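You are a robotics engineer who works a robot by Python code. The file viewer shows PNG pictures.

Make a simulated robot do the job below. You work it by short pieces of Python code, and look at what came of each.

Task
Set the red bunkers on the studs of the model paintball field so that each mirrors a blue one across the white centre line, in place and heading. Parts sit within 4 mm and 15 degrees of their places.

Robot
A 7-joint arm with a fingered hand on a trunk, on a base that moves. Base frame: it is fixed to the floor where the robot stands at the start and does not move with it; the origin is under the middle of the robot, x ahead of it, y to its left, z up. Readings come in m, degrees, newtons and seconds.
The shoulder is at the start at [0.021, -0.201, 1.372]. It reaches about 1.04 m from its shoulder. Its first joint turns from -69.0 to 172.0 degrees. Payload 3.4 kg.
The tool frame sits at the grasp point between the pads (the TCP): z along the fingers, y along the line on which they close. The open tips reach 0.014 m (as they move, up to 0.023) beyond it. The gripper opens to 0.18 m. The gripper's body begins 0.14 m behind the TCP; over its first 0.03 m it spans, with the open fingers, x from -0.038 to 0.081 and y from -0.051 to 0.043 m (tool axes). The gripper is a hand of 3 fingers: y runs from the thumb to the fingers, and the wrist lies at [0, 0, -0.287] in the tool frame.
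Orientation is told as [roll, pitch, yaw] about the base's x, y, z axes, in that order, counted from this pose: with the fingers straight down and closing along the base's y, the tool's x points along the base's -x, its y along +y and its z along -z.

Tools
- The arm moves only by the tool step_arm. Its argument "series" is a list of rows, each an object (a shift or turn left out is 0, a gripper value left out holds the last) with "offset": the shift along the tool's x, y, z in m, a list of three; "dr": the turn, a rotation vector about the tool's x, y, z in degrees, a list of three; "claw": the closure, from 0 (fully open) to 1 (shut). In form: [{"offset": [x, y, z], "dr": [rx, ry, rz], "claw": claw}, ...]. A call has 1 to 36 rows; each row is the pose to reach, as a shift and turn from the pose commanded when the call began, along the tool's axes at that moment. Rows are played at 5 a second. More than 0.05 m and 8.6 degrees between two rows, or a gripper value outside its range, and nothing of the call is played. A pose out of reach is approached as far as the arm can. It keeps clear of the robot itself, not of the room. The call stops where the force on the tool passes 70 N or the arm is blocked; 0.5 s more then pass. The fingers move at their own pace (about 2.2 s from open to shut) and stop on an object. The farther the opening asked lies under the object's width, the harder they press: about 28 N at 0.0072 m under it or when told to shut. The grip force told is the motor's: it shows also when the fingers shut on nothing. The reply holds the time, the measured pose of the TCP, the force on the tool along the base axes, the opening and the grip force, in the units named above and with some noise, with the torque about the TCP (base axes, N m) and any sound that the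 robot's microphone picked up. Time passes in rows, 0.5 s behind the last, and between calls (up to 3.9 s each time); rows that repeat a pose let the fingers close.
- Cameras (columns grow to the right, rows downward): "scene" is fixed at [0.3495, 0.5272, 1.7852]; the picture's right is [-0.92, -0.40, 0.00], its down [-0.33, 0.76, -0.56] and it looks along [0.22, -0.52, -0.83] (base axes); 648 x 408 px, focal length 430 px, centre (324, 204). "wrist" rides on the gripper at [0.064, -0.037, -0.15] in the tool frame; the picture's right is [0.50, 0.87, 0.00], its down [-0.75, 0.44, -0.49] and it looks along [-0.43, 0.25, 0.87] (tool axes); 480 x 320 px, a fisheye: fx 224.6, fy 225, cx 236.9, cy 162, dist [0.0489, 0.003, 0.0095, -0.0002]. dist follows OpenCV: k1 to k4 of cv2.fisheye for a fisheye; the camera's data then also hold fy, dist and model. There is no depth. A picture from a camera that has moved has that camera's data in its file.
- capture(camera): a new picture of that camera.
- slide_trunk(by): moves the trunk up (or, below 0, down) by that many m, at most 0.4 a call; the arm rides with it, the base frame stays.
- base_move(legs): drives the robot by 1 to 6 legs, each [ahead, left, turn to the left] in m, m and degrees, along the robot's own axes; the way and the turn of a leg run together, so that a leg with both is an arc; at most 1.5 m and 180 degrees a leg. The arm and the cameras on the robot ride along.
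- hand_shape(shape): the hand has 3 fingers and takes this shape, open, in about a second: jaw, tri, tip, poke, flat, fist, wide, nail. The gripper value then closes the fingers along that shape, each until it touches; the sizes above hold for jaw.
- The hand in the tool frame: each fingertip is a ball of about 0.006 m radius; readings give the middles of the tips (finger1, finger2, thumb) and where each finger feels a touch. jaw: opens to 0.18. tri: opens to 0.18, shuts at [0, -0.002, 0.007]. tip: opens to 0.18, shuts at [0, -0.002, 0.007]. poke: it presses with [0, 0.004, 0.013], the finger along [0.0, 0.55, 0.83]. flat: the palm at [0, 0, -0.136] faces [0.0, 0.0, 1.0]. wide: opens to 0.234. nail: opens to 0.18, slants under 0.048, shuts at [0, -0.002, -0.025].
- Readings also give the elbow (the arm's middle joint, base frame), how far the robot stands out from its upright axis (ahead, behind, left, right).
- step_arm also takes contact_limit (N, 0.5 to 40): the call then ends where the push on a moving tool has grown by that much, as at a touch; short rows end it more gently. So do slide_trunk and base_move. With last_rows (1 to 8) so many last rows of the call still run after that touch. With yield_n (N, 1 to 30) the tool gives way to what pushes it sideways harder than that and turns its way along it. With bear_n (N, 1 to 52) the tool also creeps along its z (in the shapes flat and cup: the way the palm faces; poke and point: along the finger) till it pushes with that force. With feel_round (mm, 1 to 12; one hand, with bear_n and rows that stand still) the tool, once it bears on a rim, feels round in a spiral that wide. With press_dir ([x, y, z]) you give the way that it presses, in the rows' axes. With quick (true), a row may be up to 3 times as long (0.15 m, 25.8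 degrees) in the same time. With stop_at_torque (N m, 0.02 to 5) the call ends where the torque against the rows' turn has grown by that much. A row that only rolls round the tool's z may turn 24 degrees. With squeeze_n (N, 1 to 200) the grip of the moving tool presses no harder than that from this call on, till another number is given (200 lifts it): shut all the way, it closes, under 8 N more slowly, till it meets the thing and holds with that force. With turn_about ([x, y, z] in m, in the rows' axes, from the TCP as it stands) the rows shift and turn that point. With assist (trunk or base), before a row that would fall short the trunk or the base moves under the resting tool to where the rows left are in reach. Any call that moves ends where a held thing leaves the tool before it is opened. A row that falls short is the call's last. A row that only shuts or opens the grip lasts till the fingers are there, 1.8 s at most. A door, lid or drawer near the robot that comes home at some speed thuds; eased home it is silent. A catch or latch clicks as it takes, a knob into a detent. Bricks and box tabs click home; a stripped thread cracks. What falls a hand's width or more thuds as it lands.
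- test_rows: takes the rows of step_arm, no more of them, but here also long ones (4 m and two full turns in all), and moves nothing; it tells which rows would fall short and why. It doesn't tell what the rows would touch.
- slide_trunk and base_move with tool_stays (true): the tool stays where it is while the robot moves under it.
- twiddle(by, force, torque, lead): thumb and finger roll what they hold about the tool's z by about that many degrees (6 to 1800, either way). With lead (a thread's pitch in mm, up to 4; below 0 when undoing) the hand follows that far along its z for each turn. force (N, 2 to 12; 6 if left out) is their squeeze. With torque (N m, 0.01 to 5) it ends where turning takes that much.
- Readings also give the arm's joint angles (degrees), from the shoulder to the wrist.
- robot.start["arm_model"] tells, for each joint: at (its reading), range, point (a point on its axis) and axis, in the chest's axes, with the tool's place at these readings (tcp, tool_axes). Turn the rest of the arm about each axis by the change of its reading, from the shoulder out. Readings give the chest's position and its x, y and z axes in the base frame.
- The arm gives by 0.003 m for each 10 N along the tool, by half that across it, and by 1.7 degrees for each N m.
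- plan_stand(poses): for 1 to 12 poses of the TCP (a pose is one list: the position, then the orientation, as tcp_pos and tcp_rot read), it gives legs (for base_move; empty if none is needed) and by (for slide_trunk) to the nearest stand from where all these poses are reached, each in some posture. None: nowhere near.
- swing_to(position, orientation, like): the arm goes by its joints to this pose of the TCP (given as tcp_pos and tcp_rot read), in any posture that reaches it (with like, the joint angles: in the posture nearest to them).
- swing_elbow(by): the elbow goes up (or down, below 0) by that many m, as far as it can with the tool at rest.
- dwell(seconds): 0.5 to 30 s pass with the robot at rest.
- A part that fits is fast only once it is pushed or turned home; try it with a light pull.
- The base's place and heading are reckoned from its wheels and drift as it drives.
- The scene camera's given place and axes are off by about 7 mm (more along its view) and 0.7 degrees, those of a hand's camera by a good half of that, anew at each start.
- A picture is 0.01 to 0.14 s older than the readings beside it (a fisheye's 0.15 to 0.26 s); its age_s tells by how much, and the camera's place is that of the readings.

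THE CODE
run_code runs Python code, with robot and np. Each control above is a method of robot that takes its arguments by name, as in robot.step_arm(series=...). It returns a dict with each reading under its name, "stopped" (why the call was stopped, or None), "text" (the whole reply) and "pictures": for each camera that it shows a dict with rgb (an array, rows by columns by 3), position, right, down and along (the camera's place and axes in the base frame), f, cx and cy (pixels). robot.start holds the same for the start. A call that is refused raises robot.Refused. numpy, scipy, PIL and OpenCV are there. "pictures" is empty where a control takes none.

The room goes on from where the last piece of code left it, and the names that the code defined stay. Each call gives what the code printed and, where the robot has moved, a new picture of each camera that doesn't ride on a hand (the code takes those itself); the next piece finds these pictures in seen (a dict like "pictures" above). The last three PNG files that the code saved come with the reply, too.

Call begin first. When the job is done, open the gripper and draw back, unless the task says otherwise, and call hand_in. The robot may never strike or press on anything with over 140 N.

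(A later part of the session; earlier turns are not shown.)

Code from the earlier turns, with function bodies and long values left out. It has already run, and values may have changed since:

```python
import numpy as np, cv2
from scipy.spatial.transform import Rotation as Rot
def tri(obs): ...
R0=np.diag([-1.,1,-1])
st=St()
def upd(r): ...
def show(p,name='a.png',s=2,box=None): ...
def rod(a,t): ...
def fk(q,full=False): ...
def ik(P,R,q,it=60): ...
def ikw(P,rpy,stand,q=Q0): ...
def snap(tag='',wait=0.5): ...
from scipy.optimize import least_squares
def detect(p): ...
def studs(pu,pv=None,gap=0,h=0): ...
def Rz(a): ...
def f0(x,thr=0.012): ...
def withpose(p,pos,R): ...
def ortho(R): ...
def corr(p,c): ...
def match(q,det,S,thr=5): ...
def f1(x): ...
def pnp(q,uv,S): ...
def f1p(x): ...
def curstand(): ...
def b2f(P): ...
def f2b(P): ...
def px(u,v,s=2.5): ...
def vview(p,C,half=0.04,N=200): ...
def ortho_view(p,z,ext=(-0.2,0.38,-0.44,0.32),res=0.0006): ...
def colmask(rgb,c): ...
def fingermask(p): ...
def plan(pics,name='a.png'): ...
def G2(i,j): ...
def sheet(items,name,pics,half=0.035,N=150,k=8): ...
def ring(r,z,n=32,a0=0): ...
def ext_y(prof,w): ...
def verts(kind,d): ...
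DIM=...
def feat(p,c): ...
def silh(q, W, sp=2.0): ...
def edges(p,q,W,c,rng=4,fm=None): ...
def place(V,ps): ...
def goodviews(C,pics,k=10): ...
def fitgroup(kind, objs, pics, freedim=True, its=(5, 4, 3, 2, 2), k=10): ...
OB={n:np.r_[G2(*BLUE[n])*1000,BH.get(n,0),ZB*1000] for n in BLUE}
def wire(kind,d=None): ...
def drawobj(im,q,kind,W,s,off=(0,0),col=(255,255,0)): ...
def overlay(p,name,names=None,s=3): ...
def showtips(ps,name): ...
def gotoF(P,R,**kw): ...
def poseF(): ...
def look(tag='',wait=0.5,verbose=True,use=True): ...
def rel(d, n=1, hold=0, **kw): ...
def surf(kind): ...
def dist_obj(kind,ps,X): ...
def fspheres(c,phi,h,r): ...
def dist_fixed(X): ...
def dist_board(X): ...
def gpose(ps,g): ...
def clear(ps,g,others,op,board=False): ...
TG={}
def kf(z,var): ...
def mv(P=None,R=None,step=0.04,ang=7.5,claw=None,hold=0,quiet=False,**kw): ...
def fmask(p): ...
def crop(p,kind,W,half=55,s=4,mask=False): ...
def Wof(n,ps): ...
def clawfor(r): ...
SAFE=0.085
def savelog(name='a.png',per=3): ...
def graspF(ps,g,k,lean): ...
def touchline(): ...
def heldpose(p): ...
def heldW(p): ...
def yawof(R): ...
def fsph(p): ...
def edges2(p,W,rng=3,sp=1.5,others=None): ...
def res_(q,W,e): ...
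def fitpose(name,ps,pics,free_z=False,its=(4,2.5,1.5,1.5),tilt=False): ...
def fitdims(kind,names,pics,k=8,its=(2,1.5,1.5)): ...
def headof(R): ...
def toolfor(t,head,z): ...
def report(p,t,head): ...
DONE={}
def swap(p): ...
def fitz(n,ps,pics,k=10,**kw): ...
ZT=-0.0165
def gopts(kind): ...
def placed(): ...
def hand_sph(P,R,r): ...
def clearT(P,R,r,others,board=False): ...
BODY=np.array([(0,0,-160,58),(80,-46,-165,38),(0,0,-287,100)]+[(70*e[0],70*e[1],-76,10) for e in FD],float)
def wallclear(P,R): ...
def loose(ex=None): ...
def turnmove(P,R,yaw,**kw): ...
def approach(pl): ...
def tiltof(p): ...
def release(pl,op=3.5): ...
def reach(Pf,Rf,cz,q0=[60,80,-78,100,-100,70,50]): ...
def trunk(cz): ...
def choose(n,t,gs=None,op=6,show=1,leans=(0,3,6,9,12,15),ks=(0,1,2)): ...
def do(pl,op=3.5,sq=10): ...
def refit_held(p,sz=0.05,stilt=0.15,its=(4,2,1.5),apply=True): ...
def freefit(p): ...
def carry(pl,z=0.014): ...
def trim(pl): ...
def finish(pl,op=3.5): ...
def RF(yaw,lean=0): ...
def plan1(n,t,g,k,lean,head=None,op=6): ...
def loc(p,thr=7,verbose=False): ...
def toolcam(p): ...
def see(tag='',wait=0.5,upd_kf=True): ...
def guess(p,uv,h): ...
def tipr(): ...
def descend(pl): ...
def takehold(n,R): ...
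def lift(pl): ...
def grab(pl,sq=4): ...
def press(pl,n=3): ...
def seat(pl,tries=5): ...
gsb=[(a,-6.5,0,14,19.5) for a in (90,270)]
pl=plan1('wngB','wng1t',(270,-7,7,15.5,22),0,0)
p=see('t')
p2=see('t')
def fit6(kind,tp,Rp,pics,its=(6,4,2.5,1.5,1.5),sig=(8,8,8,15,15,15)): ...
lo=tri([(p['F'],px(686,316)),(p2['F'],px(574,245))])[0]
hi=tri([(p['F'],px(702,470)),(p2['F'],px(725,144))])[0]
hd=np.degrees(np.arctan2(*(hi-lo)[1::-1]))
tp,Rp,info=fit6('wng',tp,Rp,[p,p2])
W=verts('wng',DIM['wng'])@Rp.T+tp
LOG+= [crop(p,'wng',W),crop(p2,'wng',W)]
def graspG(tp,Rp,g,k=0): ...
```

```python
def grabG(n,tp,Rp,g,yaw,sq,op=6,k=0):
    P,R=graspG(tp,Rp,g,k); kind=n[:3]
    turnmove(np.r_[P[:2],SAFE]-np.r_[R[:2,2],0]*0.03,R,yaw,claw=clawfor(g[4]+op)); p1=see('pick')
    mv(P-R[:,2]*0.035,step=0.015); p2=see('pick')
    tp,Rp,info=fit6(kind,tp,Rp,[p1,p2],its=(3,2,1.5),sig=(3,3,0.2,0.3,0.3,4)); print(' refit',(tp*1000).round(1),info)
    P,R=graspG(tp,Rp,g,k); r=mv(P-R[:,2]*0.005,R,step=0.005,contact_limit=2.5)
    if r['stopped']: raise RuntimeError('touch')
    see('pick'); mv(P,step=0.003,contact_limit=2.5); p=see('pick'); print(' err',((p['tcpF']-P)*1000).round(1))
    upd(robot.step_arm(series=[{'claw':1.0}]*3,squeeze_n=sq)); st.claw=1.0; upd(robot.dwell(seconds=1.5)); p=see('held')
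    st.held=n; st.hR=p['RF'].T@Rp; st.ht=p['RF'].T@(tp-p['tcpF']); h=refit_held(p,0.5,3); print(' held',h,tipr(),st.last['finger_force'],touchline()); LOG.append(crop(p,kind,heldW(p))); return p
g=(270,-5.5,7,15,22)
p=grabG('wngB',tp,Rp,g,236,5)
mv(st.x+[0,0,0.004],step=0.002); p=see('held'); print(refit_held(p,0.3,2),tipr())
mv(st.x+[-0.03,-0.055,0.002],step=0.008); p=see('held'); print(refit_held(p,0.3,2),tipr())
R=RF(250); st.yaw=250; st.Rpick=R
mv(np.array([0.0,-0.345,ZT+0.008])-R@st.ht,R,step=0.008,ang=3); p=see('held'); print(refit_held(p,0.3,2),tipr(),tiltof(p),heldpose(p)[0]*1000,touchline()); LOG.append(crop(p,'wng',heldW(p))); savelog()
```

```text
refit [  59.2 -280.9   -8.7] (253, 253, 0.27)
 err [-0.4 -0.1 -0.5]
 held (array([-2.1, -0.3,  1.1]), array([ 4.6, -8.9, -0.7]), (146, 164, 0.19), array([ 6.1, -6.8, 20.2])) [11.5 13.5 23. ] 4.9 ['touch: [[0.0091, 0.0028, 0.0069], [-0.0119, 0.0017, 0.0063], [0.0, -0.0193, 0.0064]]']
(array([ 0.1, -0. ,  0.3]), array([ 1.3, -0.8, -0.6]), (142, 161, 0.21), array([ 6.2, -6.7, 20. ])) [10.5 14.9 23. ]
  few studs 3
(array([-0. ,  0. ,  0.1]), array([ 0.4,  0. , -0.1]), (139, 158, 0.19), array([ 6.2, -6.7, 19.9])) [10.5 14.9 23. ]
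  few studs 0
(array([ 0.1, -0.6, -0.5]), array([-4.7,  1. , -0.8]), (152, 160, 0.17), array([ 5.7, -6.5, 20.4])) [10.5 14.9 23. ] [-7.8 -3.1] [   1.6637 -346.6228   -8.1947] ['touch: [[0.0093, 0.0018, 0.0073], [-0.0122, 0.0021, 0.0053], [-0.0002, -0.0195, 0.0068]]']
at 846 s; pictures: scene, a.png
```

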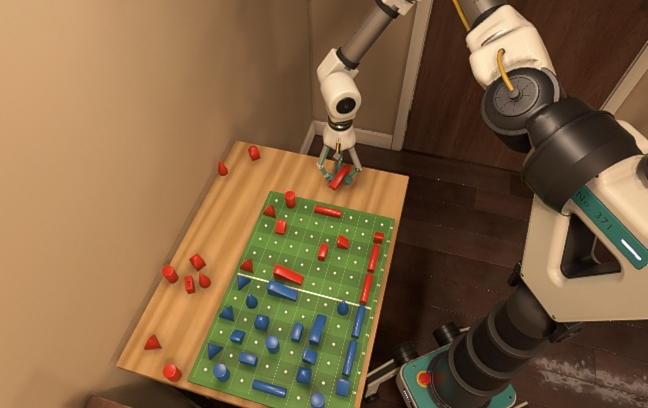

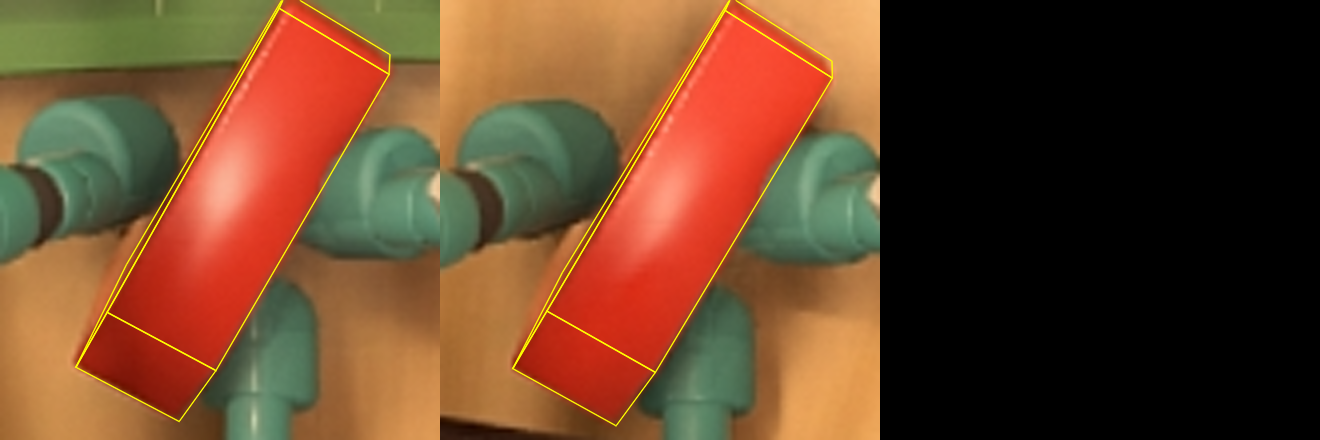

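```python
def imdiff(a,b):
    A=a['rgb'][95:215,185:300].astype(np.float32);B=b['rgb'][95:215,185:300].astype(np.float32)
    f=lambda X:np.clip((X[...,0]-1.8*X[...,1]),0,40)
    return np.round(cv2.phaseCorrelate(f(A),f(B))[0],2)
pa=see('held'); x0=st.x.copy()
for k in range(4):
    r=mv(x0+[0.10*(-1)**k,0,0],step=0.035); p=see('held'); print(r['stopped'],imdiff(pa,p),tipr(),st.last['finger_force'],touchline())
    if r['stopped']: break
LOG.append(crop(p,'wng',heldW(p))); savelog()
```

```text
few studs 0
  few studs 0
None [-0.08 -0.16] [10.5 14.9 23. ] 4.9 ['touch: [[0.0086, 0.0022, 0.0074], [-0.0128, 0.0022, 0.006], [0.0004, -0.0188, 0.0066]]']
  few studs 1
None [0.21 0.16] [10.5 14.9 23. ] 5.2 ['touch: [[0.009, 0.0027, 0.0071], [-0.0128, 0.0018, 0.0052], [0.0002, -0.0191, 0.007]]']
  few studs 0
None [-0.29  0.04] [10.5 14.9 23. ] 4.9 ['touch: [[0.0077, 0.0028, 0.0054], [-0.0123, 0.002, 0.0062], [0.0002, -0.0195, 0.0067]]']
  few studs 1
None [-0.17 -0.1 ] [11.5 14.9 23. ] 4.2 ['touch: [[0.0088, 0.0028, 0.0071], [-0.0123, 0.0023, 0.0054], [-0.0001, -0.0185, 0.0069]]']
at 855 s; pictures: scene, a.png
```

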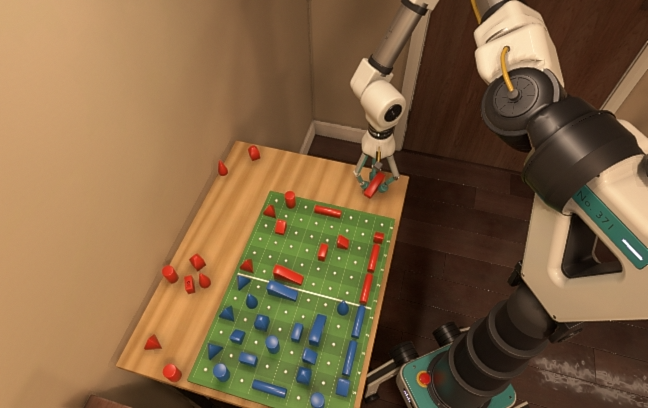

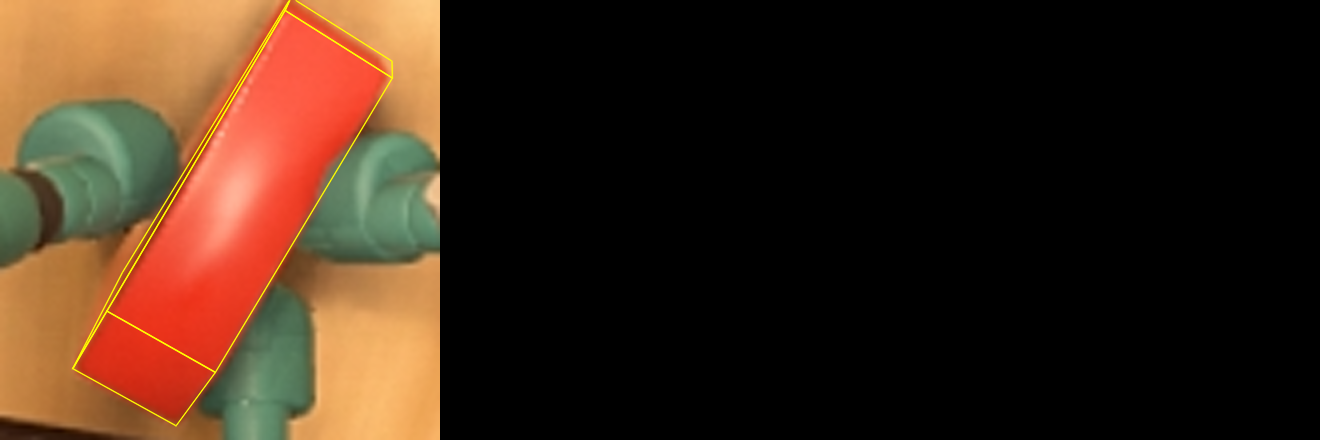

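```python
def putdown(n,opens=(24,28),yaw2=None):
    r=mv(st.x+[0,0,-0.03],step=0.002,contact_limit=2,quiet=True); print(' put',r['stopped'] is not None,r['force'])
    p=see('held',upd_kf=False); tp,Rp=heldpose(p)
    for r_ in opens: mv(claw=clawfor(r_),hold=1)
    st.held=None; return tp,Rp
mv(st.x+[0.02,0,0],step=0.02)
tp,Rp=putdown('wngB'); OB['wngB']=np.r_[tp[:2]*1000,headof(Rp),ZT*1000]
mv(st.x+[0,0,0.045],step=0.008); p1=see('t'); mv(np.r_[st.x[:2],SAFE],RF(170)); st.yaw=170; p2=see('t')
ps,info=fitpose('wngB',OB['wngB'],[p1,p2],its=(6,4,2,1.5)); print(ps,info); OB['wngB']=ps; LOG.append(crop(p2,'wng',Wof('wngB',ps)))
TOPH={k:verts(k,DIM[k])[:,2].max()*1000 for k in DIM}; RAD={k:np.hypot(*verts(k,DIM[k])[:,:2].T).max()*1000 for k in DIM}
def needz(n,a,b):
    z=2.; a=np.array(a[:2])*1000; b=np.array(b[:2])*1000; pts=a+np.linspace(0,1,40)[:,None]*(b-a)
    for m,o in {**placed(),**loose(n)}.items():
        if np.linalg.norm(pts-o[:2],axis=1).min()<RAD[m[:3]]+max(RAD[n[:3]]+8,45): z=max(z,o[3]+TOPH[m[:3]])
    return (z+11)/1000
def lift(pl):
    n=pl['n']
    for dz in (0.004,0.008):
        r=mv(st.x+[0,0,dz],step=0.002)
        if r['stopped']: raise RuntimeError('lost')
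        p=see('held',0.7); h=refit_held(p); print(' up',h[2],h[3],freefit(p),tipr(),st.last['finger_force'])
        if h[2][0]<0.5*h[2][1] or h[2][2]>0.55 or np.hypot(*h[0][:2])>2.5: LOG.append(crop(p,n[:3],heldW(p))); raise RuntimeError('shifting')
    return p
def carry(pl,z=0.013,via=()):
    t,head,n=pl['t'],pl['head'],pl['n']; way=[np.array(w,float) for w in via]
    if st.x[0]>0.235: way=[np.r_[0.22,st.x[1]]]+way
    for w in way+[None]:
        here=st.x+st.Rc@st.ht; goal=TG[t][:2]/1000 if w is None else w; zc=needz(n,here,goal)
        if zc>here[2]:
            if mv(st.x+[0,0,zc-here[2]],step=0.01)['stopped']: raise RuntimeError('lost')
        zc=max(zc,here[2]); print(' carry at',round(zc*1000))
        if w is None: P,R=toolfor(t,head,zc); turnmove(P,R,pl['yt'],step=0.02,ang=5)
        elif mv(np.r_[w,zc]-st.Rc@st.ht,step=0.02)['stopped']: raise RuntimeError('lost')
    p=see('held'); h=refit_held(p); print(' over',h[2],h[3],report(p,t,head),freefit(p))
    if h[2][0]<0.5*h[2][1] or h[2][2]>0.55: LOG.append(crop(p,t[:3],heldW(p))); raise RuntimeError('poor held fit')
    P,R=toolfor(t,head,max(zc-0.003,z)); mv(P,R,step=0.01); see('held')
    P,R=toolfor(t,head,z); r=mv(P,R,step=0.008,contact_limit=2.5)
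    p=see('held'); h=refit_held(p); print(' hover',h[2],h[3],report(p,t,head),freefit(p)); LOG.append(crop(p,t[:3],heldW(p)))
    if r['stopped']: raise RuntimeError('touched above place')
pl=plan1('wngB','wng1t',(270,-5.5,7,15,22),0,0)
try:
    approach(pl); grab(pl,4); lift(pl); carry(pl); ok=seat(pl,3); print(ok,touchline())
finally: savelog()
```

```text
put True [-0.2, 0.5, 1.4]
  few studs 1
  few studs 2
[ -81.1048 -346.3116 -111.7841  -16.4978] (261, 272, 0.49)
{'n': 'wngB', 't': 'wng1t', 'g': (270, -5.5, 7, 15, 22), 'k': 0, 'lean': 0, 'yp': 248.2, 'yt': 270.0, 'head': -90.0, 'cp': (67.1, 'board'), 'ct': (5.2, 'brkA'), 'wall': 353, 'op': 6}
  few studs 2
  few studs 1
wngB refit [ 0.  -0.2  0.1  0. ] (229, 234, 0.29) J [46.0, 119.7, -103.7, 119.6, -98.1, 33.6, -118.2]
  few studs 1
  few studs 1
  few studs 1
  few studs 1
 at grip, err [ 0.3 -1.5 -1.1] 2 F [0.4, -0.8, -0.8]
  few studs 1
 gap 0.0275 ff 4.0 F [0.1, 0.2, -0.6] r [17.2 17.4 20.6] ['touch: [[0.014, 0.0052, 0.0067], [-0.0137, 0.0049, 0.0061], [0.0, -0.0175, 0.0075]]']
 moved [-0.7 -0.6 -0.4 -0. ] (127, 137, 0.19)
  in hand [ 7.3 -6.3 20.8] free dz -0.9 rot [ 0.5 -1.4] (131, 138, 0.09)
  few studs 1
 up (159, 164, 0.19) [ 7.5 -4.9 21.1] free dz -0.7 rot [ 0.  -0.5] (152, 163, 0.18) [17.2 17.4 20.6] 3.9
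  few studs 1
 up (145, 145, 0.25) [ 7.3 -4.8 21.1] free dz -1.1 rot [ 0.9 -0.5] (144, 144, 0.17) [17.2 17.4 20.6] 4.1
 carry at 34
 over (118, 147, 0.3) [ 7.6 -4.9 21.1] (array([-0. ,  1.3, 34. ]), 0.7) free dz 0.1 rot [-0.3  4.6] (113, 160, 0.08)
 hover (108, 136, 0.13) [ 7.5 -6.8 20.8] (array([-2.2, -0.2, 12.7]), -1.8) free dz -1.3 rot [-0.9  1.2] (106, 133, 0.07)
 low (112, 135, 0.12) [ 7.4 -6.8 20.8] (array([-0.5,  0.2,  5.1]), -0.2) 2
 down (117, 137, 0.12) [ 7.2 -6.8 20.8] (array([ 0.2,  0.1, -3.8]), -0.3) F [-1.1, -0.7, 1.1] stopped
 press (114, 134, 0.12) [ 7.3 -6.8 20.8] (array([-0.1, -0.3, -4. ]), -0.6) F [0.0, 1.2, 1.9] free dz -0.6 rot [-0.7  0.4] (113, 132, 0.08)
True ['touch: [[0.014, 0.0052, 0.0067], [-0.0137, 0.0049, 0.0071], [-0.0003, -0.0169, 0.0078]]']
at 899 s; pictures: scene, a.png
```

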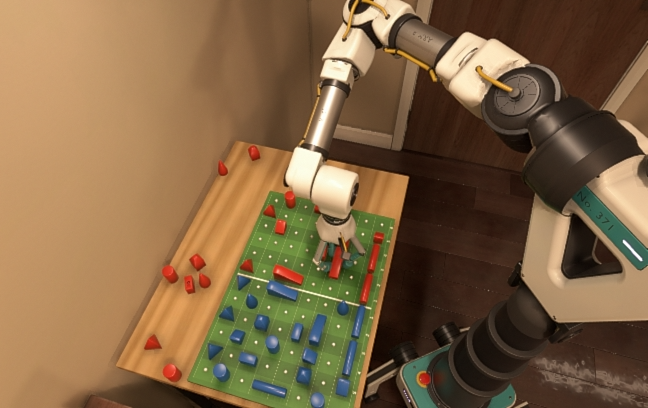

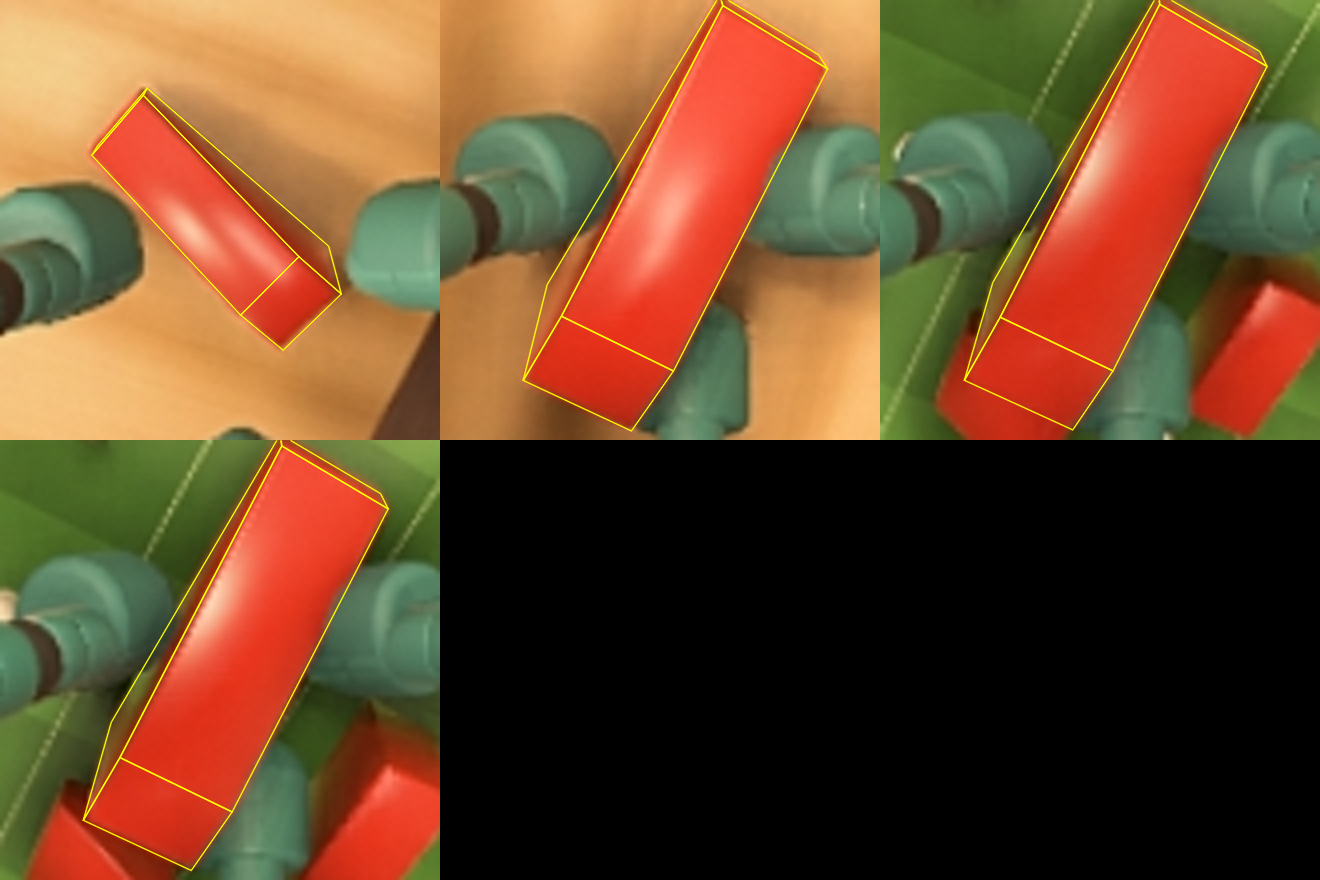

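```python
release(pl,2.5)
def do(pl,op=3.5,sq=4):
    try:
        approach(pl); grab(pl,sq); lift(pl); finish(pl,op)
    finally:
        if LOG: savelog()
trunk(1.38)
gsc=[(a,0,0,13,18.8) for a in range(0,120,10)]
pl=choose('conA','con1t',gs=gsc,show=3,op=5); do(pl,3.0,5)
```

```text
open r [24.6 25.  25.7] [] [-0.3, -0.5, -0.9]
 PLACED wngB wng1t off [ 0.  -0.5] head -1.0 (353, 395, 0.12) | free: dz -0.6 tilt [-0.1  0.4] (352, 393, 0.11)
 trunk [0.1077, 0.0964, 1.3781] [50.5, 84.7, -82.2, 127.0, -113.5, 67.6, -93.6] err [ 1.9 -1.  -0.3]
(13.4, {'n': 'conA', 't': 'con1t', 'g': (70, 0, 0, 13.0, 18.8), 'k': 2, 'lean': 0, 'yp': 62.2, 'yt': 100.0, 'head': 60.0, 'cp': (2.0, 'temA'), 'ct': (9.4, 'con1'), 'wall': 36, 'op': 5})
(13.4, {'n': 'conA', 't': 'con1t', 'g': (70, 0, 0, 13.0, 18.8), 'k': 2, 'lean': 0, 'yp': 62.2, 'yt': 110.0, 'head': 70.0, 'cp': (2.0, 'temA'), 'ct': (8.4, 'snkB'), 'wall': 36, 'op': 5})
(13.0, {'n': 'conA', 't': 'con1t', 'g': (80, 0, 0, 13.0, 18.8), 'k': 2, 'lean': 0, 'yp': 72.2, 'yt': 100.0, 'head': 50.0, 'cp': (1.5, 'brkB'), 'ct': (9.4, 'con1'), 'wall': 36, 'op': 5})
conA refit [ 0.  0. -0. -0.] (124, 127, 0.26) J [57.3, 51.9, -67.8, 62.3, -105.7, 76.9, 74.3]
 at grip, err [0.8 0.2 0.6] 1 F [0.9, -0.8, 0.2]
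 gap 0.0226 ff 5.0 F [0.2, 0.6, 1.1] r [17.5 18.  13.9] ['touch: [[0.0131, 0.0075, 0.0077], [-0.0102, 0.0077, 0.0079], [0.0009, -0.0116, 0.0084]]']
 moved [-2.3  0.7  0.   0. ] (67, 69, 0.32)
  in hand [ 0.7  2.1 20. ] free dz -1.3 rot [-0.9 -0.3] (68, 69, 0.28)
 up (66, 69, 0.29) [ 0.8  2.1 20. ] free dz -1.4 rot [-0.5 -0. ] (68, 69, 0.28) [17.5 18.  13.9] 4.6
 up (69, 69, 0.32) [ 0.8  1.9 20. ] free dz -1.2 rot [-0.2  0.5] (67, 68, 0.33) [17.5 18.  13.9] 5.0
 carry at 38
 carry at 56
 over (59, 67, 0.21) [ 1.1  1.7 20. ] (array([ 0.6,  1. , 57.2]), -0.0) free dz 0.4 rot [0.5 1.1] (60, 67, 0.27)
 hover (65, 70, 0.21) [ 1.2  1.4 20. ] (array([ 0.6, -0.7, 12.4]), -0.1) free dz 1.8 rot [1.1 0.6] (65, 69, 0.17)
 low (59, 69, 0.26) [ 1.2  1.9 20. ] (array([-0.3, -0.4,  4.8]), -0.0) 1
 down (67, 70, 0.27) [ 1.5  2.3 20. ] (array([-0., -0., -4.]), -0.0) F [-0.5, 0.5, 1.2] stopped
 press (63, 67, 0.25) [ 1.4  2.2 20. ] (array([-0.2, -0.2, -4. ]), -0.0) F [0.4, 0.5, 3.1] free dz 1.4 rot [0.1 0.5] (62, 67, 0.18)
 open r [22.2 22.9 21.7] [] [-0.3, 0.1, 0.4]
 PLACED conA con1t off [-0.4 -0. ] head 0.0 (226, 231, 0.29) | free: dz -0.3 tilt [0.2 0.2] (226, 231, 0.28)
at 953 s; pictures: scene, a.png
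```

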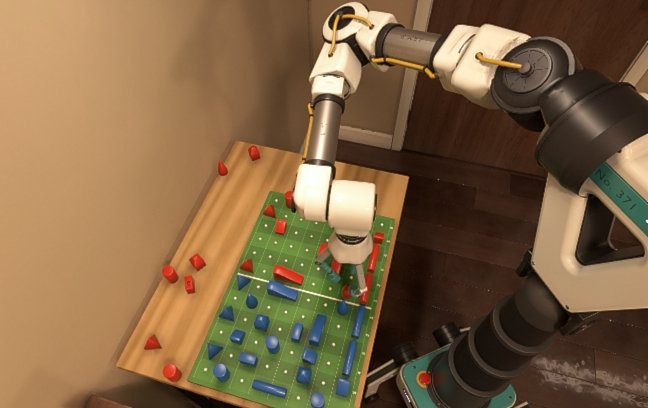

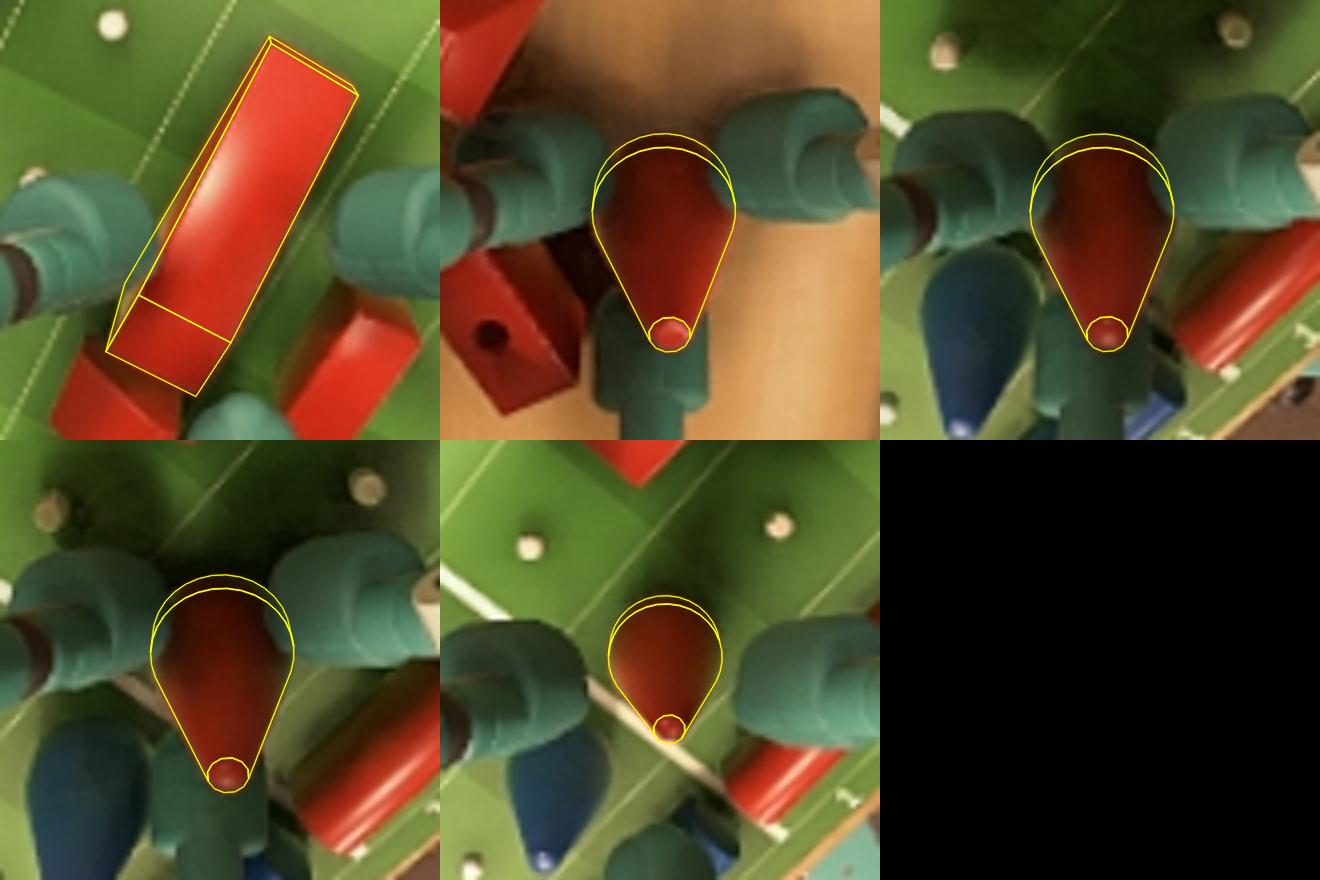

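```python
upd(robot.hand_shape(shape='tri')); st.claw=0
left=[t for t in TG if t not in DONE]; print(left)
GS={'tem':[(a,3.0,0,17,22.2) for a in (0,90,180,270)],'brk':gsb,'con':gsc,'can':[(a,0,0,22,20) for a in range(0,120,10)],'dor':[(60,0,0,14,15.6)]}
for t in left:
    oth={**placed(),**{m:TG[m] for m in left if m!=t}}
    print(t,[(g[0],)+clearT(*graspF(TG[t],g,0,0),g[4]+3.5,oth) for g in GS[t[:3]]])
pl=choose('temA','tem1t',gs=GS['tem'],show=4)
```

```text
['can1t', 'can3t', 'tem1t', 'tem2t', 'brk1t', 'dor2t', 'con2t']
can1t [(0, 16.2, 'stud'), (10, 16.1, 'cakC'), (20, 12.7, 'tem1t'), (30, 8.6, 'tem1t'), (40, 6.1, 'tem1t'), (50, 6.1, 'tem1t'), (60, 8.6, 'tem1t'), (70, 12.7, 'tem1t'), (80, 16.8, 'stud'), (90, 16.2, 'stud'), (100, 16.8, 'stud'), (110, 16.8, 'stud')]
can3t [(0, 12.8, 'brkA'), (10, 9.0, 'brkA'), (20, 6.6, 'brkA'), (30, 6.8, 'brkA'), (40, 6.1, 'tem2t'), (50, 6.1, 'tem2t'), (60, 7.5, 'brk1t'), (70, 7.2, 'brk1t'), (80, 9.3, 'brk1t'), (90, 13.1, 'brk1t'), (100, 16.8, 'stud'), (110, 16.8, 'stud')]
tem1t [(0, 1.8, 'cakB'), (90, -5.2, 'cakB'), (180, -3.4, 'cakB'), (270, 9.1, 'stud')]
tem2t [(0, 3.9, 'can3t'), (90, 3.9, 'can3t'), (180, 9.1, 'stud'), (270, 9.1, 'stud')]
brk1t [(90, -4.1, 'canC'), (270, -3.7, 'can3t')]
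dor2t [(60, 11.7, 'stud')]
con2t [(0, 3.9, 'wngA'), (10, -0.6, 'wngA'), (20, 0.3, 'wngA'), (30, 5.2, 'wngA'), (40, 10.9, 'wngA'), (50, 12.3, 'stud'), (60, 11.6, 'stud'), (70, 12.3, 'stud'), (80, 11.3, 'tem2t'), (90, 6.5, 'tem2t'), (100, 2.9, 'tem2t'), (110, 2.9, 'tem2t')]
(17.5, {'n': 'temA', 't': 'tem1t', 'g': (270, 3.0, 0, 17.0, 22.2), 'k': 1, 'lean': 3, 'yp': 90.2, 'yt': 120.0, 'head': 0.0, 'cp': (12.1, 'brkB'), 'ct': (8.5, 'stud'), 'wall': 17, 'op': 6})
(16.4, {'n': 'temA', 't': 'tem1t', 'g': (270, 3.0, 0, 17.0, 22.2), 'k': 2, 'lean': 3, 'yp': 210.2, 'yt': 240.0, 'head': 0.0, 'cp': (12.1, 'brkB'), 'ct': (8.5, 'stud'), 'wall': 17, 'op': 6})
(15.7, {'n': 'temA', 't': 'tem1t', 'g': (90, 3.0, 0, 17.0, 22.2), 'k': 1, 'lean': 3, 'yp': 270.2, 'yt': 120.0, 'head': 180.0, 'cp': (5.8, 'canB'), 'ct': (9.6, 'stud'), 'wall': 14, 'op': 6})
(15.1, {'n': 'temA', 't': 'tem1t', 'g': (90, 3.0, 0, 17.0, 22.2), 'k': 2, 'lean': 3, 'yp': 30.2, 'yt': 240.0, 'head': 180.0, 'cp': (5.8, 'canB'), 'ct': (9.6, 'stud'), 'wall': 14, 'op': 6})
at 954 s; pictures: scene
```

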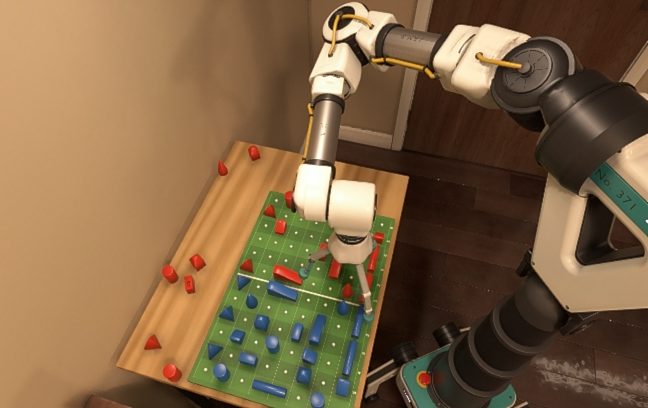

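```python
mv(claw=clawfor(28),hold=3)
do(pl,3.0,4.5)
```

```text
temA refit [-0.4 -0.3  1.3 -0. ] (173, 199, 0.25) J [55.2, 54.3, -65.9, 59.3, -107.3, 73.4, 41.2]
 at grip, err [0.3 0.1 0.3] 0 F [-0.1, -1.4, -0.1]
 gap 0.0257 ff 4.5 F [1.0, 0.2, 0.1] r [13.9 22.1 19.7] ['touch: [[0.0086, 0.0052, 0.0062], [-0.0154, 0.0072, 0.0071], [-0.0018, -0.016, 0.0068]]']
 moved [ 0.2  0.8  0.8 -0. ] (63, 94, 0.25)
  in hand [-3.5 -0.5 24.4] free dz -1.4 rot [ 2.5 -4.1] (68, 91, 0.22)
 up (71, 100, 0.22) [-3.4 -0.6 24.5] free dz -1.7 rot [-0.6 -3.7] (67, 99, 0.21) [13.9 22.1 19.7] 4.4
 up (60, 99, 0.17) [-3.5 -0.2 24.4] free dz -2.8 rot [ 0.2 -5.6] (62, 92, 0.19) [13.9 22.1 19.7] 4.8
 carry at 20
 carry at 44
 over (94, 102, 0.24) [-4.2 -1.8 24.5] (array([ 1.9,  1.2, 44.1]), -1.0) free dz 1.9 rot [ 1.2 -0.3] (93, 101, 0.11)
 hover (96, 101, 0.31) [-4.3 -2.2 24.5] (array([ 0.4,  0.8, 12.9]), 0.8) free dz 3.3 rot [0.2 0.1] (97, 103, 0.16)
 low (97, 100, 0.35) [-4.6 -2.  24.5] (array([-0. , -0.1,  5. ]), -0.4) 1
 down (101, 102, 0.23) [-4.9 -2.  24.5] (array([-0.3,  1.1, -5. ]), -0.0) F [-0.1, 1.1, 0.6] stopped
 press (98, 99, 0.27) [-5.3 -2.1 24.5] (array([-0.1,  0.9, -5.2]), -0.5) F [0.4, -0.7, 1.8] free dz 5.1 rot [-0.4  0.1] (100, 103, 0.13)
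 open r [25.9 26.1 26.3] [] [0.4, 0.3, -0.1]
 PLACED temA tem1t off [0.2 0.4] head -0.2 (315, 324, 0.24) | free: dz 2.9 tilt [-0.3 -0.1] (312, 325, 0.17)
at 1000 s; pictures: scene, a.png
```

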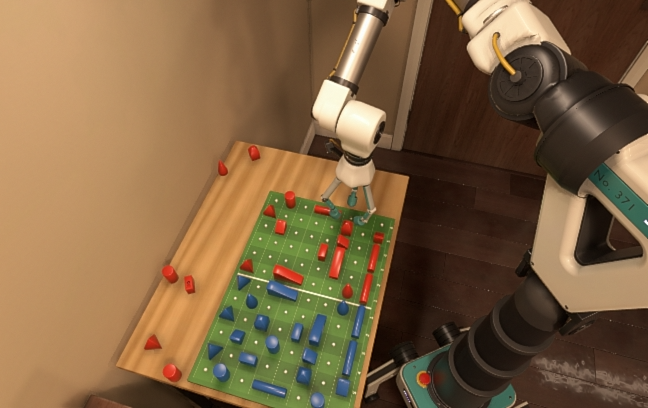

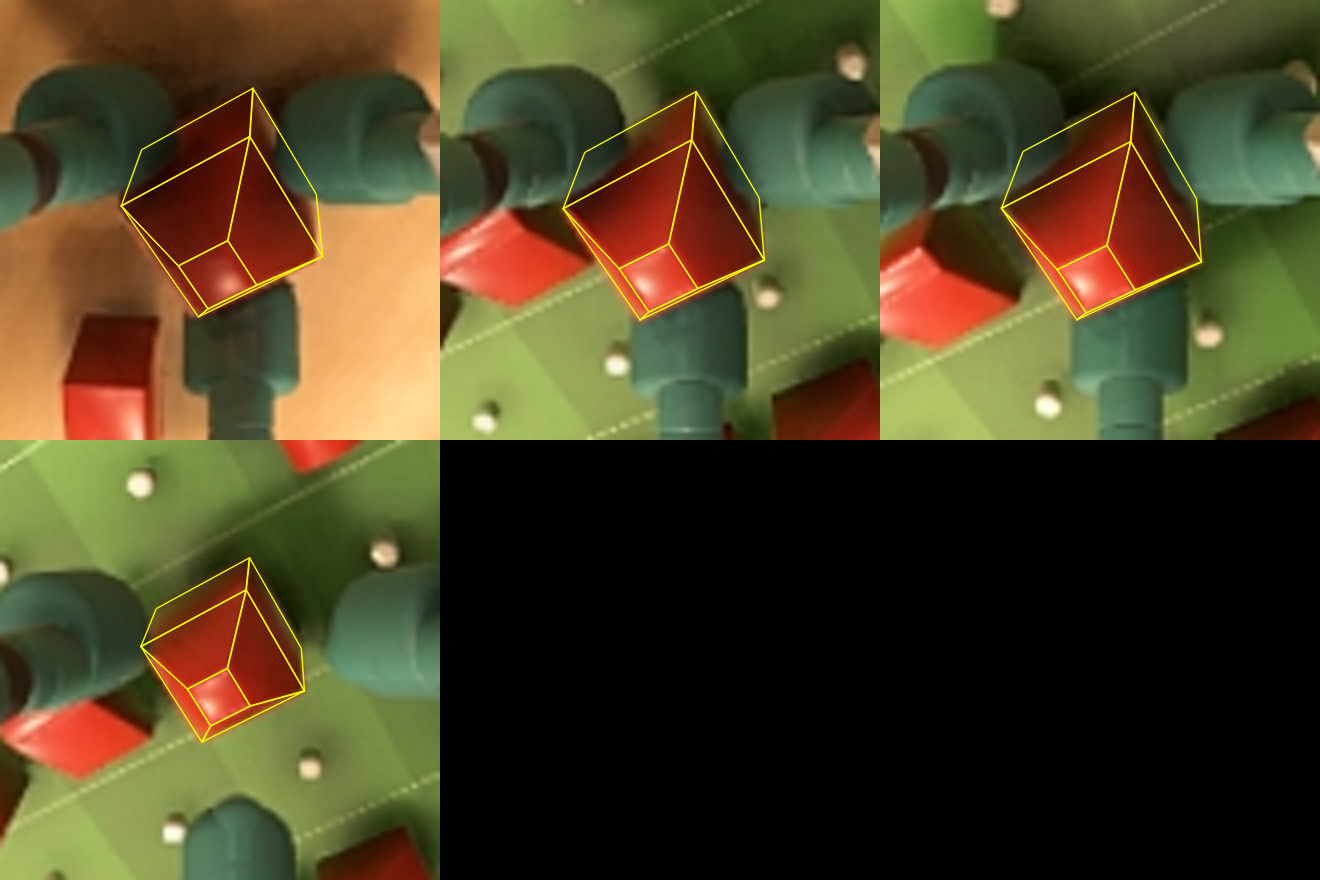

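```python
pl=choose('canB','can1t',gs=GS['can'],show=3); do(pl,3.5,5)
```

```text
(15.8, {'n': 'canB', 't': 'can1t', 'g': (80, 0, 0, 22.0, 20), 'k': 0, 'lean': 15, 'yp': 56.8, 'yt': 90.0, 'head': 280.0, 'cp': (6.7, 'brkB'), 'ct': (16.3, 'stud'), 'wall': 9, 'op': 6})
(15.8, {'n': 'canB', 't': 'can1t', 'g': (80, 0, 0, 22.0, 20), 'k': 0, 'lean': 15, 'yp': 56.8, 'yt': 100.0, 'head': 290.0, 'cp': (6.7, 'brkB'), 'ct': (16.3, 'cakC'), 'wall': 9, 'op': 6})
(15.8, {'n': 'canB', 't': 'can1t', 'g': (80, 0, 0, 22.0, 20), 'k': 0, 'lean': 15, 'yp': 56.8, 'yt': 110.0, 'head': 300.0, 'cp': (6.7, 'brkB'), 'ct': (16.2, 'cakC'), 'wall': 9, 'op': 6})
  few studs 4
canB refit [-0.  -0.1  0.  -0. ] (138, 142, 0.4) J [54.7, 48.4, -60.3, 58.7, -121.7, 69.1, 80.8]
  few studs 2
  few studs 2
  few studs 2
  few studs 3
 at grip, err [-0.3 -1.1  0. ] 2 F [-0.9, 0.1, 0.1]
  few studs 2
 gap 0.0243 ff 3.0 F [0.7, -0.8, 0.3] r [19.8 19.6 17.2] ['touch: [[0.0119, 0.0075, 0.0083], [-0.0129, 0.0075, 0.0064], [0.0002, -0.012, 0.0067]]']
 moved [-0.9  1.8 -0.  -0. ] (99, 107, 0.27)
  in hand [ 2.8  6.4 27.6] free dz -1.1 rot [-1.9 -2.1] (95, 105, 0.13)
  few studs 3
 up (100, 107, 0.22) [ 3.4  6.4 27.5] free dz -1.0 rot [-1.6 -2.6] (97, 105, 0.15) [19.8 19.4 17.2] 3.5
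  few studs 5
 up (106, 106, 0.23) [ 2.9  5.5 27.8] free dz -1.1 rot [-0.9 -1.4] (101, 104, 0.14) [19.5 19.1 17.2] 4.8
 carry at 20
 carry at 50
 over (91, 102, 0.29) [ 3.8  5.8 27.6] (array([ 0.1, -0.1, 52.2]), -0.0) free dz -1.1 rot [ 2.2 -2.3] (95, 103, 0.12)
 hover (103, 104, 0.18) [ 3.3  4.8 27.9] (array([ 0.6,  0. , 12.2]), -0.1) free dz -0.9 rot [ 0.1 -1.1] (102, 103, 0.12)
 low (104, 104, 0.17) [ 3.3  4.7 27.9] (array([ 0. , -0.2,  4.3]), -0.1) 0
 down (92, 103, 0.18) [ 2.6  3.4 28.3] (array([ 1.6,  0.6, -4.6]), -0.0) F [0.6, -0.3, 2.1] stopped
 press (98, 102, 0.21) [ 2.5  3.7 28.3] (array([ 1.3,  0.6, -4.6]), -0.0) F [-0.4, -0.6, 2.5] free dz -1.5 rot [-0.4  1.7] (99, 102, 0.17)
 open r [23.3 23.  23.9] [] [0.7, 0.8, 0.0]
 PLACED canB can1t off [-0.4  0.7] head 0.0 (274, 282, 0.26) | free: dz -0.5 tilt [-1.7  0.1] (279, 287, 0.18)
at 1048 s; pictures: scene, a.png
```

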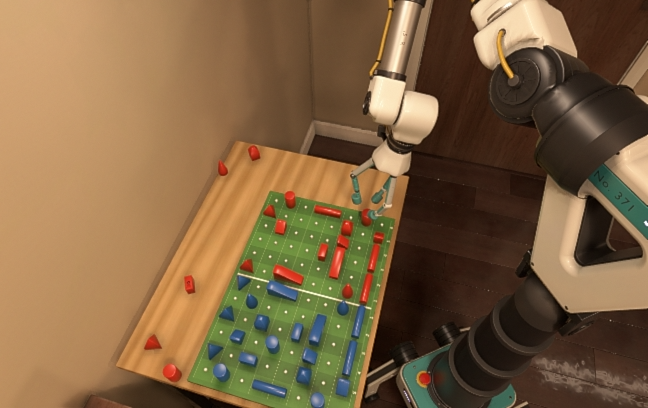

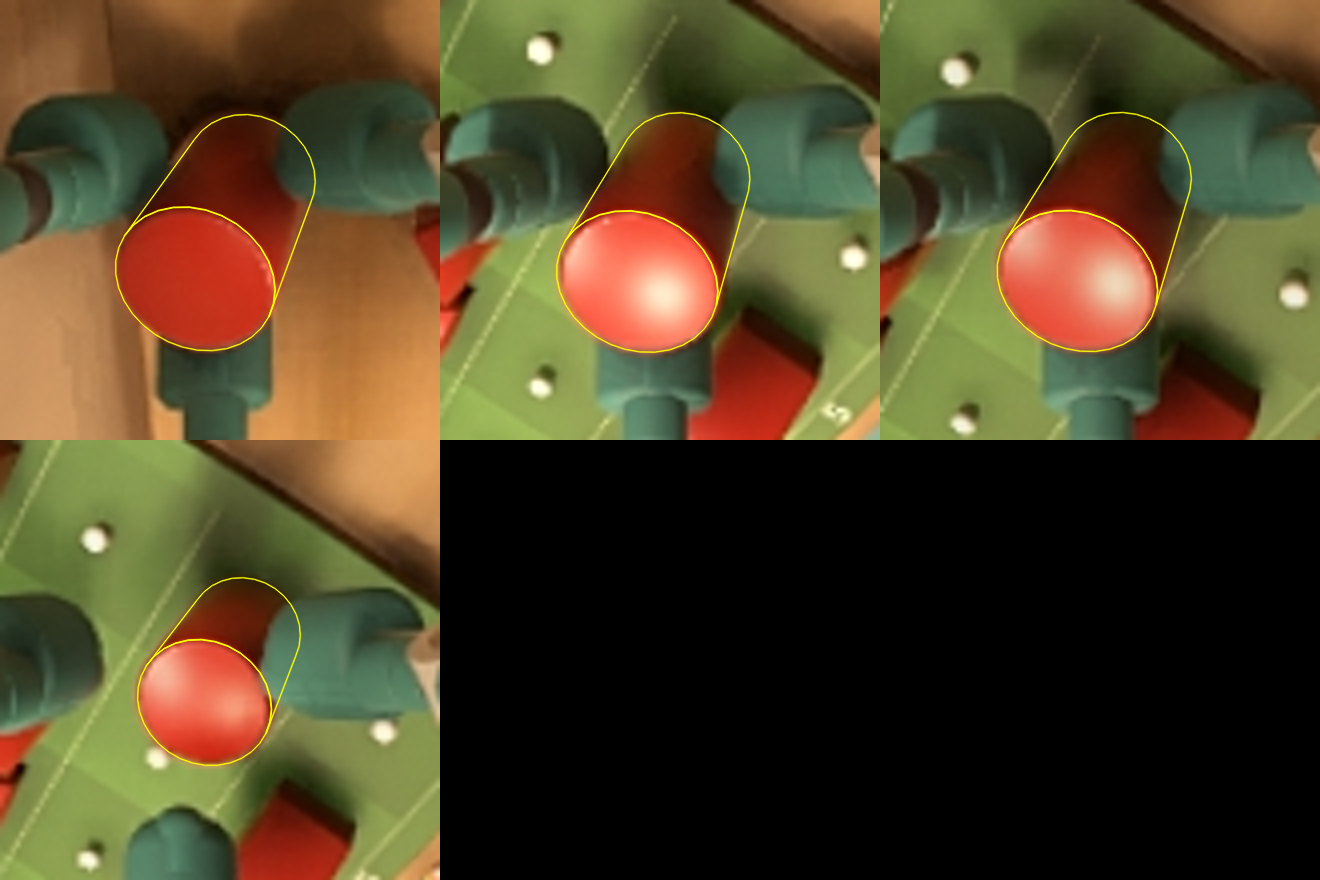

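```python
pl=choose('temB','tem2t',gs=GS['tem'],show=3); do(pl,3.0,4.5)
```

```text
(18.5, {'n': 'temB', 't': 'tem2t', 'g': (180, 3.0, 0, 17.0, 22.2), 'k': 1, 'lean': 0, 'yp': 72.8, 'yt': 120.0, 'head': 90.0, 'cp': (73.0, 'conB'), 'ct': (9.1, 'stud'), 'wall': 9, 'op': 6})
(18.0, {'n': 'temB', 't': 'tem2t', 'g': (180, 3.0, 0, 17.0, 22.2), 'k': 1, 'lean': 0, 'yp': 72.8, 'yt': 30.0, 'head': 0.0, 'cp': (73.0, 'conB'), 'ct': (9.1, 'stud'), 'wall': 9, 'op': 6})
(17.7, {'n': 'temB', 't': 'tem2t', 'g': (90, 3.0, 0, 17.0, 22.2), 'k': 0, 'lean': 0, 'yp': 222.8, 'yt': 180.0, 'head': 0.0, 'cp': (58.9, 'conB'), 'ct': (9.1, 'stud'), 'wall': 9, 'op': 6})
  few studs 5
temB refit [ 0.1 -0.2  1.4  0. ] (136, 158, 0.27) J [17.3, 81.1, -43.4, 51.2, -80.4, 63.9, 19.4]
  few studs 0
  few studs 1
  few studs 1
  few studs 0
 at grip, err [ 1.8 -0.1  0.3] 2 F [0.3, 0.0, -0.6]
  few studs 0
 gap 0.024 ff 3.0 F [0.6, -0.4, 0.2] r [14.6 21.7 18.8] ['touch: [[0.0063, 0.0047, 0.0058], [-0.0178, 0.0078, 0.0083], [-0.0019, -0.0142, 0.0069]]']
 moved [-1.8  2.1 -0.8 -0. ] (68, 93, 0.42)
  in hand [-5.1 -0.3 24.9] free dz -4.6 rot [-1.3 -0.6] (66, 88, 0.31)
  few studs 0
 up (64, 91, 0.19) [-4.7 -0.3 24.9] free dz -4.1 rot [-0.6 -1.1] (66, 88, 0.3) [13.8 21.7 18.8] 3.3
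  few studs 1
 up (64, 90, 0.25) [-4.7 -0.3 24.9] free dz -2.8 rot [-0.4 -2.2] (68, 88, 0.36) [13.8 21.7 18.8] 2.9
 carry at 13
 carry at 50
 over (89, 92, 0.32) [-5.5 -1.2 24.9] (array([-0.9, -0.6, 48.8]), -3.5) free dz 1.1 rot [-1.9 -1. ] (93, 101, 0.16)
 hover (90, 92, 0.34) [-5.9 -1.1 24.9] (array([-0.6,  0.8, 13.6]), -0.0) free dz 2.6 rot [-2.1 -1.1] (92, 102, 0.14)
 low (90, 92, 0.47) [-5.6 -1.4 24.9] (array([0.4, 0.1, 4.7]), -0.5) 0
 down (88, 93, 0.24) [-6.  -0.6 24.9] (array([-0.7,  0.2, -6.2]), -0.6) F [-0.8, -0.9, 0.5] stopped
 press (89, 91, 0.3) [-6.3 -0.4 24.9] (array([-1. ,  0.7, -6.6]), -0.7) F [-0.4, 0.0, 2.1] free dz 3.4 rot [-1.2 -0.8] (95, 103, 0.12)
 open r [25.7 25.6 25.9] [] [0.8, -0.1, 0.4]
 PLACED temB tem2t off [0.1 0.1] head 0.5 (312, 318, 0.23) | free: dz 0.5 tilt [-0.6 -0.9] (310, 318, 0.15)
at 1092 s; pictures: scene, a.png
```

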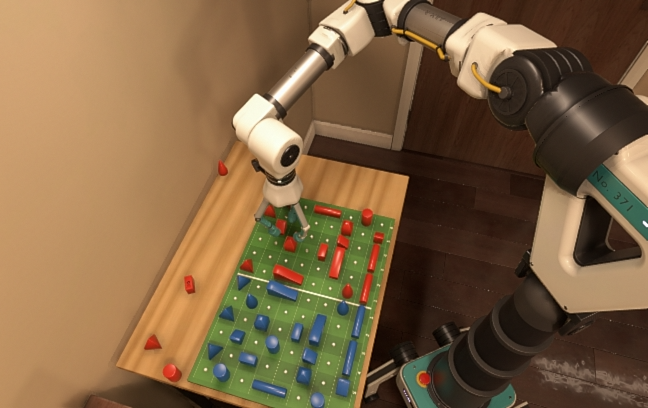

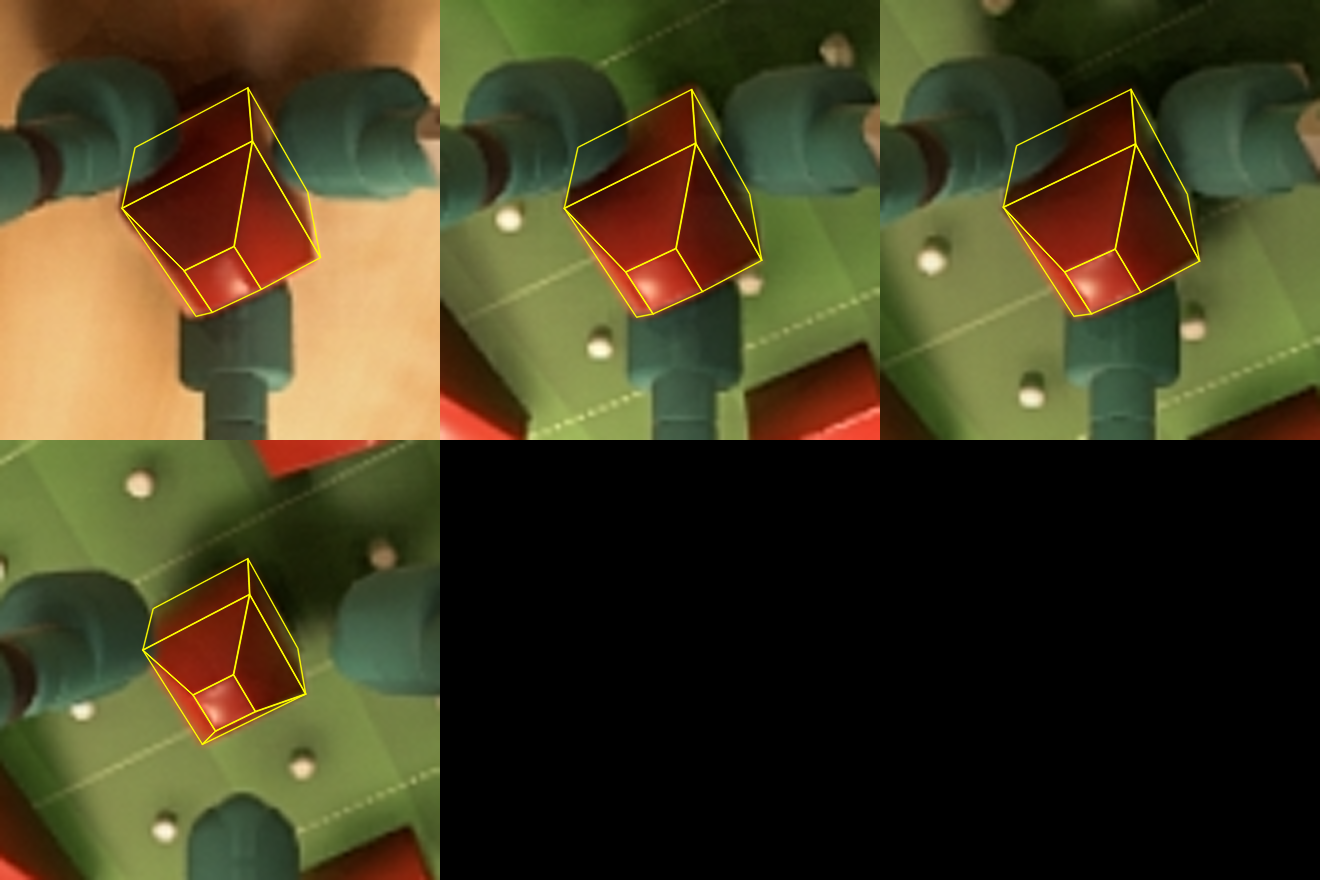

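```python
gsc2=[(a,0,0,15,18.3) for a in range(0,120,5)]
pl=choose('conB','con2t',gs=gsc2,show=5,leans=(17,),op=5)
P,R=graspF(OB['conB'],pl['g'],pl['k'],pl['lean']); print(374-((BODY[:,:3]@R.T)[:,0]+P[0]*1000)-BODY[:,3]); print(reach(P,R,1.378,st.last['joint angles']))
```

```text
(15.7, {'n': 'conB', 't': 'con2t', 'g': (60, 0, 0, 15.0, 18.3), 'k': 2, 'lean': 17, 'yp': 42.0, 'yt': 130.0, 'head': 100.0, 'cp': (96.0, 'board'), 'ct': (9.2, 'stud'), 'wall': 10, 'op': 5})
(15.6, {'n': 'conB', 't': 'con2t', 'g': (55, 0, 0, 15.0, 18.3), 'k': 2, 'lean': 17, 'yp': 37.0, 'yt': 115.0, 'head': 90.0, 'cp': (92.6, 'board'), 'ct': (8.6, 'stud'), 'wall': 15, 'op': 5})
(15.6, {'n': 'conB', 't': 'con2t', 'g': (55, 0, 0, 15.0, 18.3), 'k': 2, 'lean': 17, 'yp': 37.0, 'yt': 125.0, 'head': 100.0, 'cp': (92.6, 'board'), 'ct': (8.5, 'stud'), 'wall': 15, 'op': 5})
(15.6, {'n': 'conB', 't': 'con2t', 'g': (60, 0, 0, 15.0, 18.3), 'k': 2, 'lean': 17, 'yp': 42.0, 'yt': 110.0, 'head': 80.0, 'cp': (96.0, 'board'), 'ct': (8.0, 'wngA'), 'wall': 10, 'op': 5})
(15.6, {'n': 'conB', 't': 'con2t', 'g': (60, 0, 0, 15.0, 18.3), 'k': 2, 'lean': 17, 'yp': 42.0, 'yt': 120.0, 'head': 90.0, 'cp': (96.0, 'board'), 'ct': (8.4, 'stud'), 'wall': 10, 'op': 5})
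[ 31.3822  80.2704  26.5134 120.3014  34.1324  10.0349]
(array([ 24.0265,  73.4251, -49.6466,  52.9552, -91.828 ,  44.9871,  61.4902]), np.float64(3.2979113181035213e-16))
at 1092 s; pictures: none, as the robot has not moved
```

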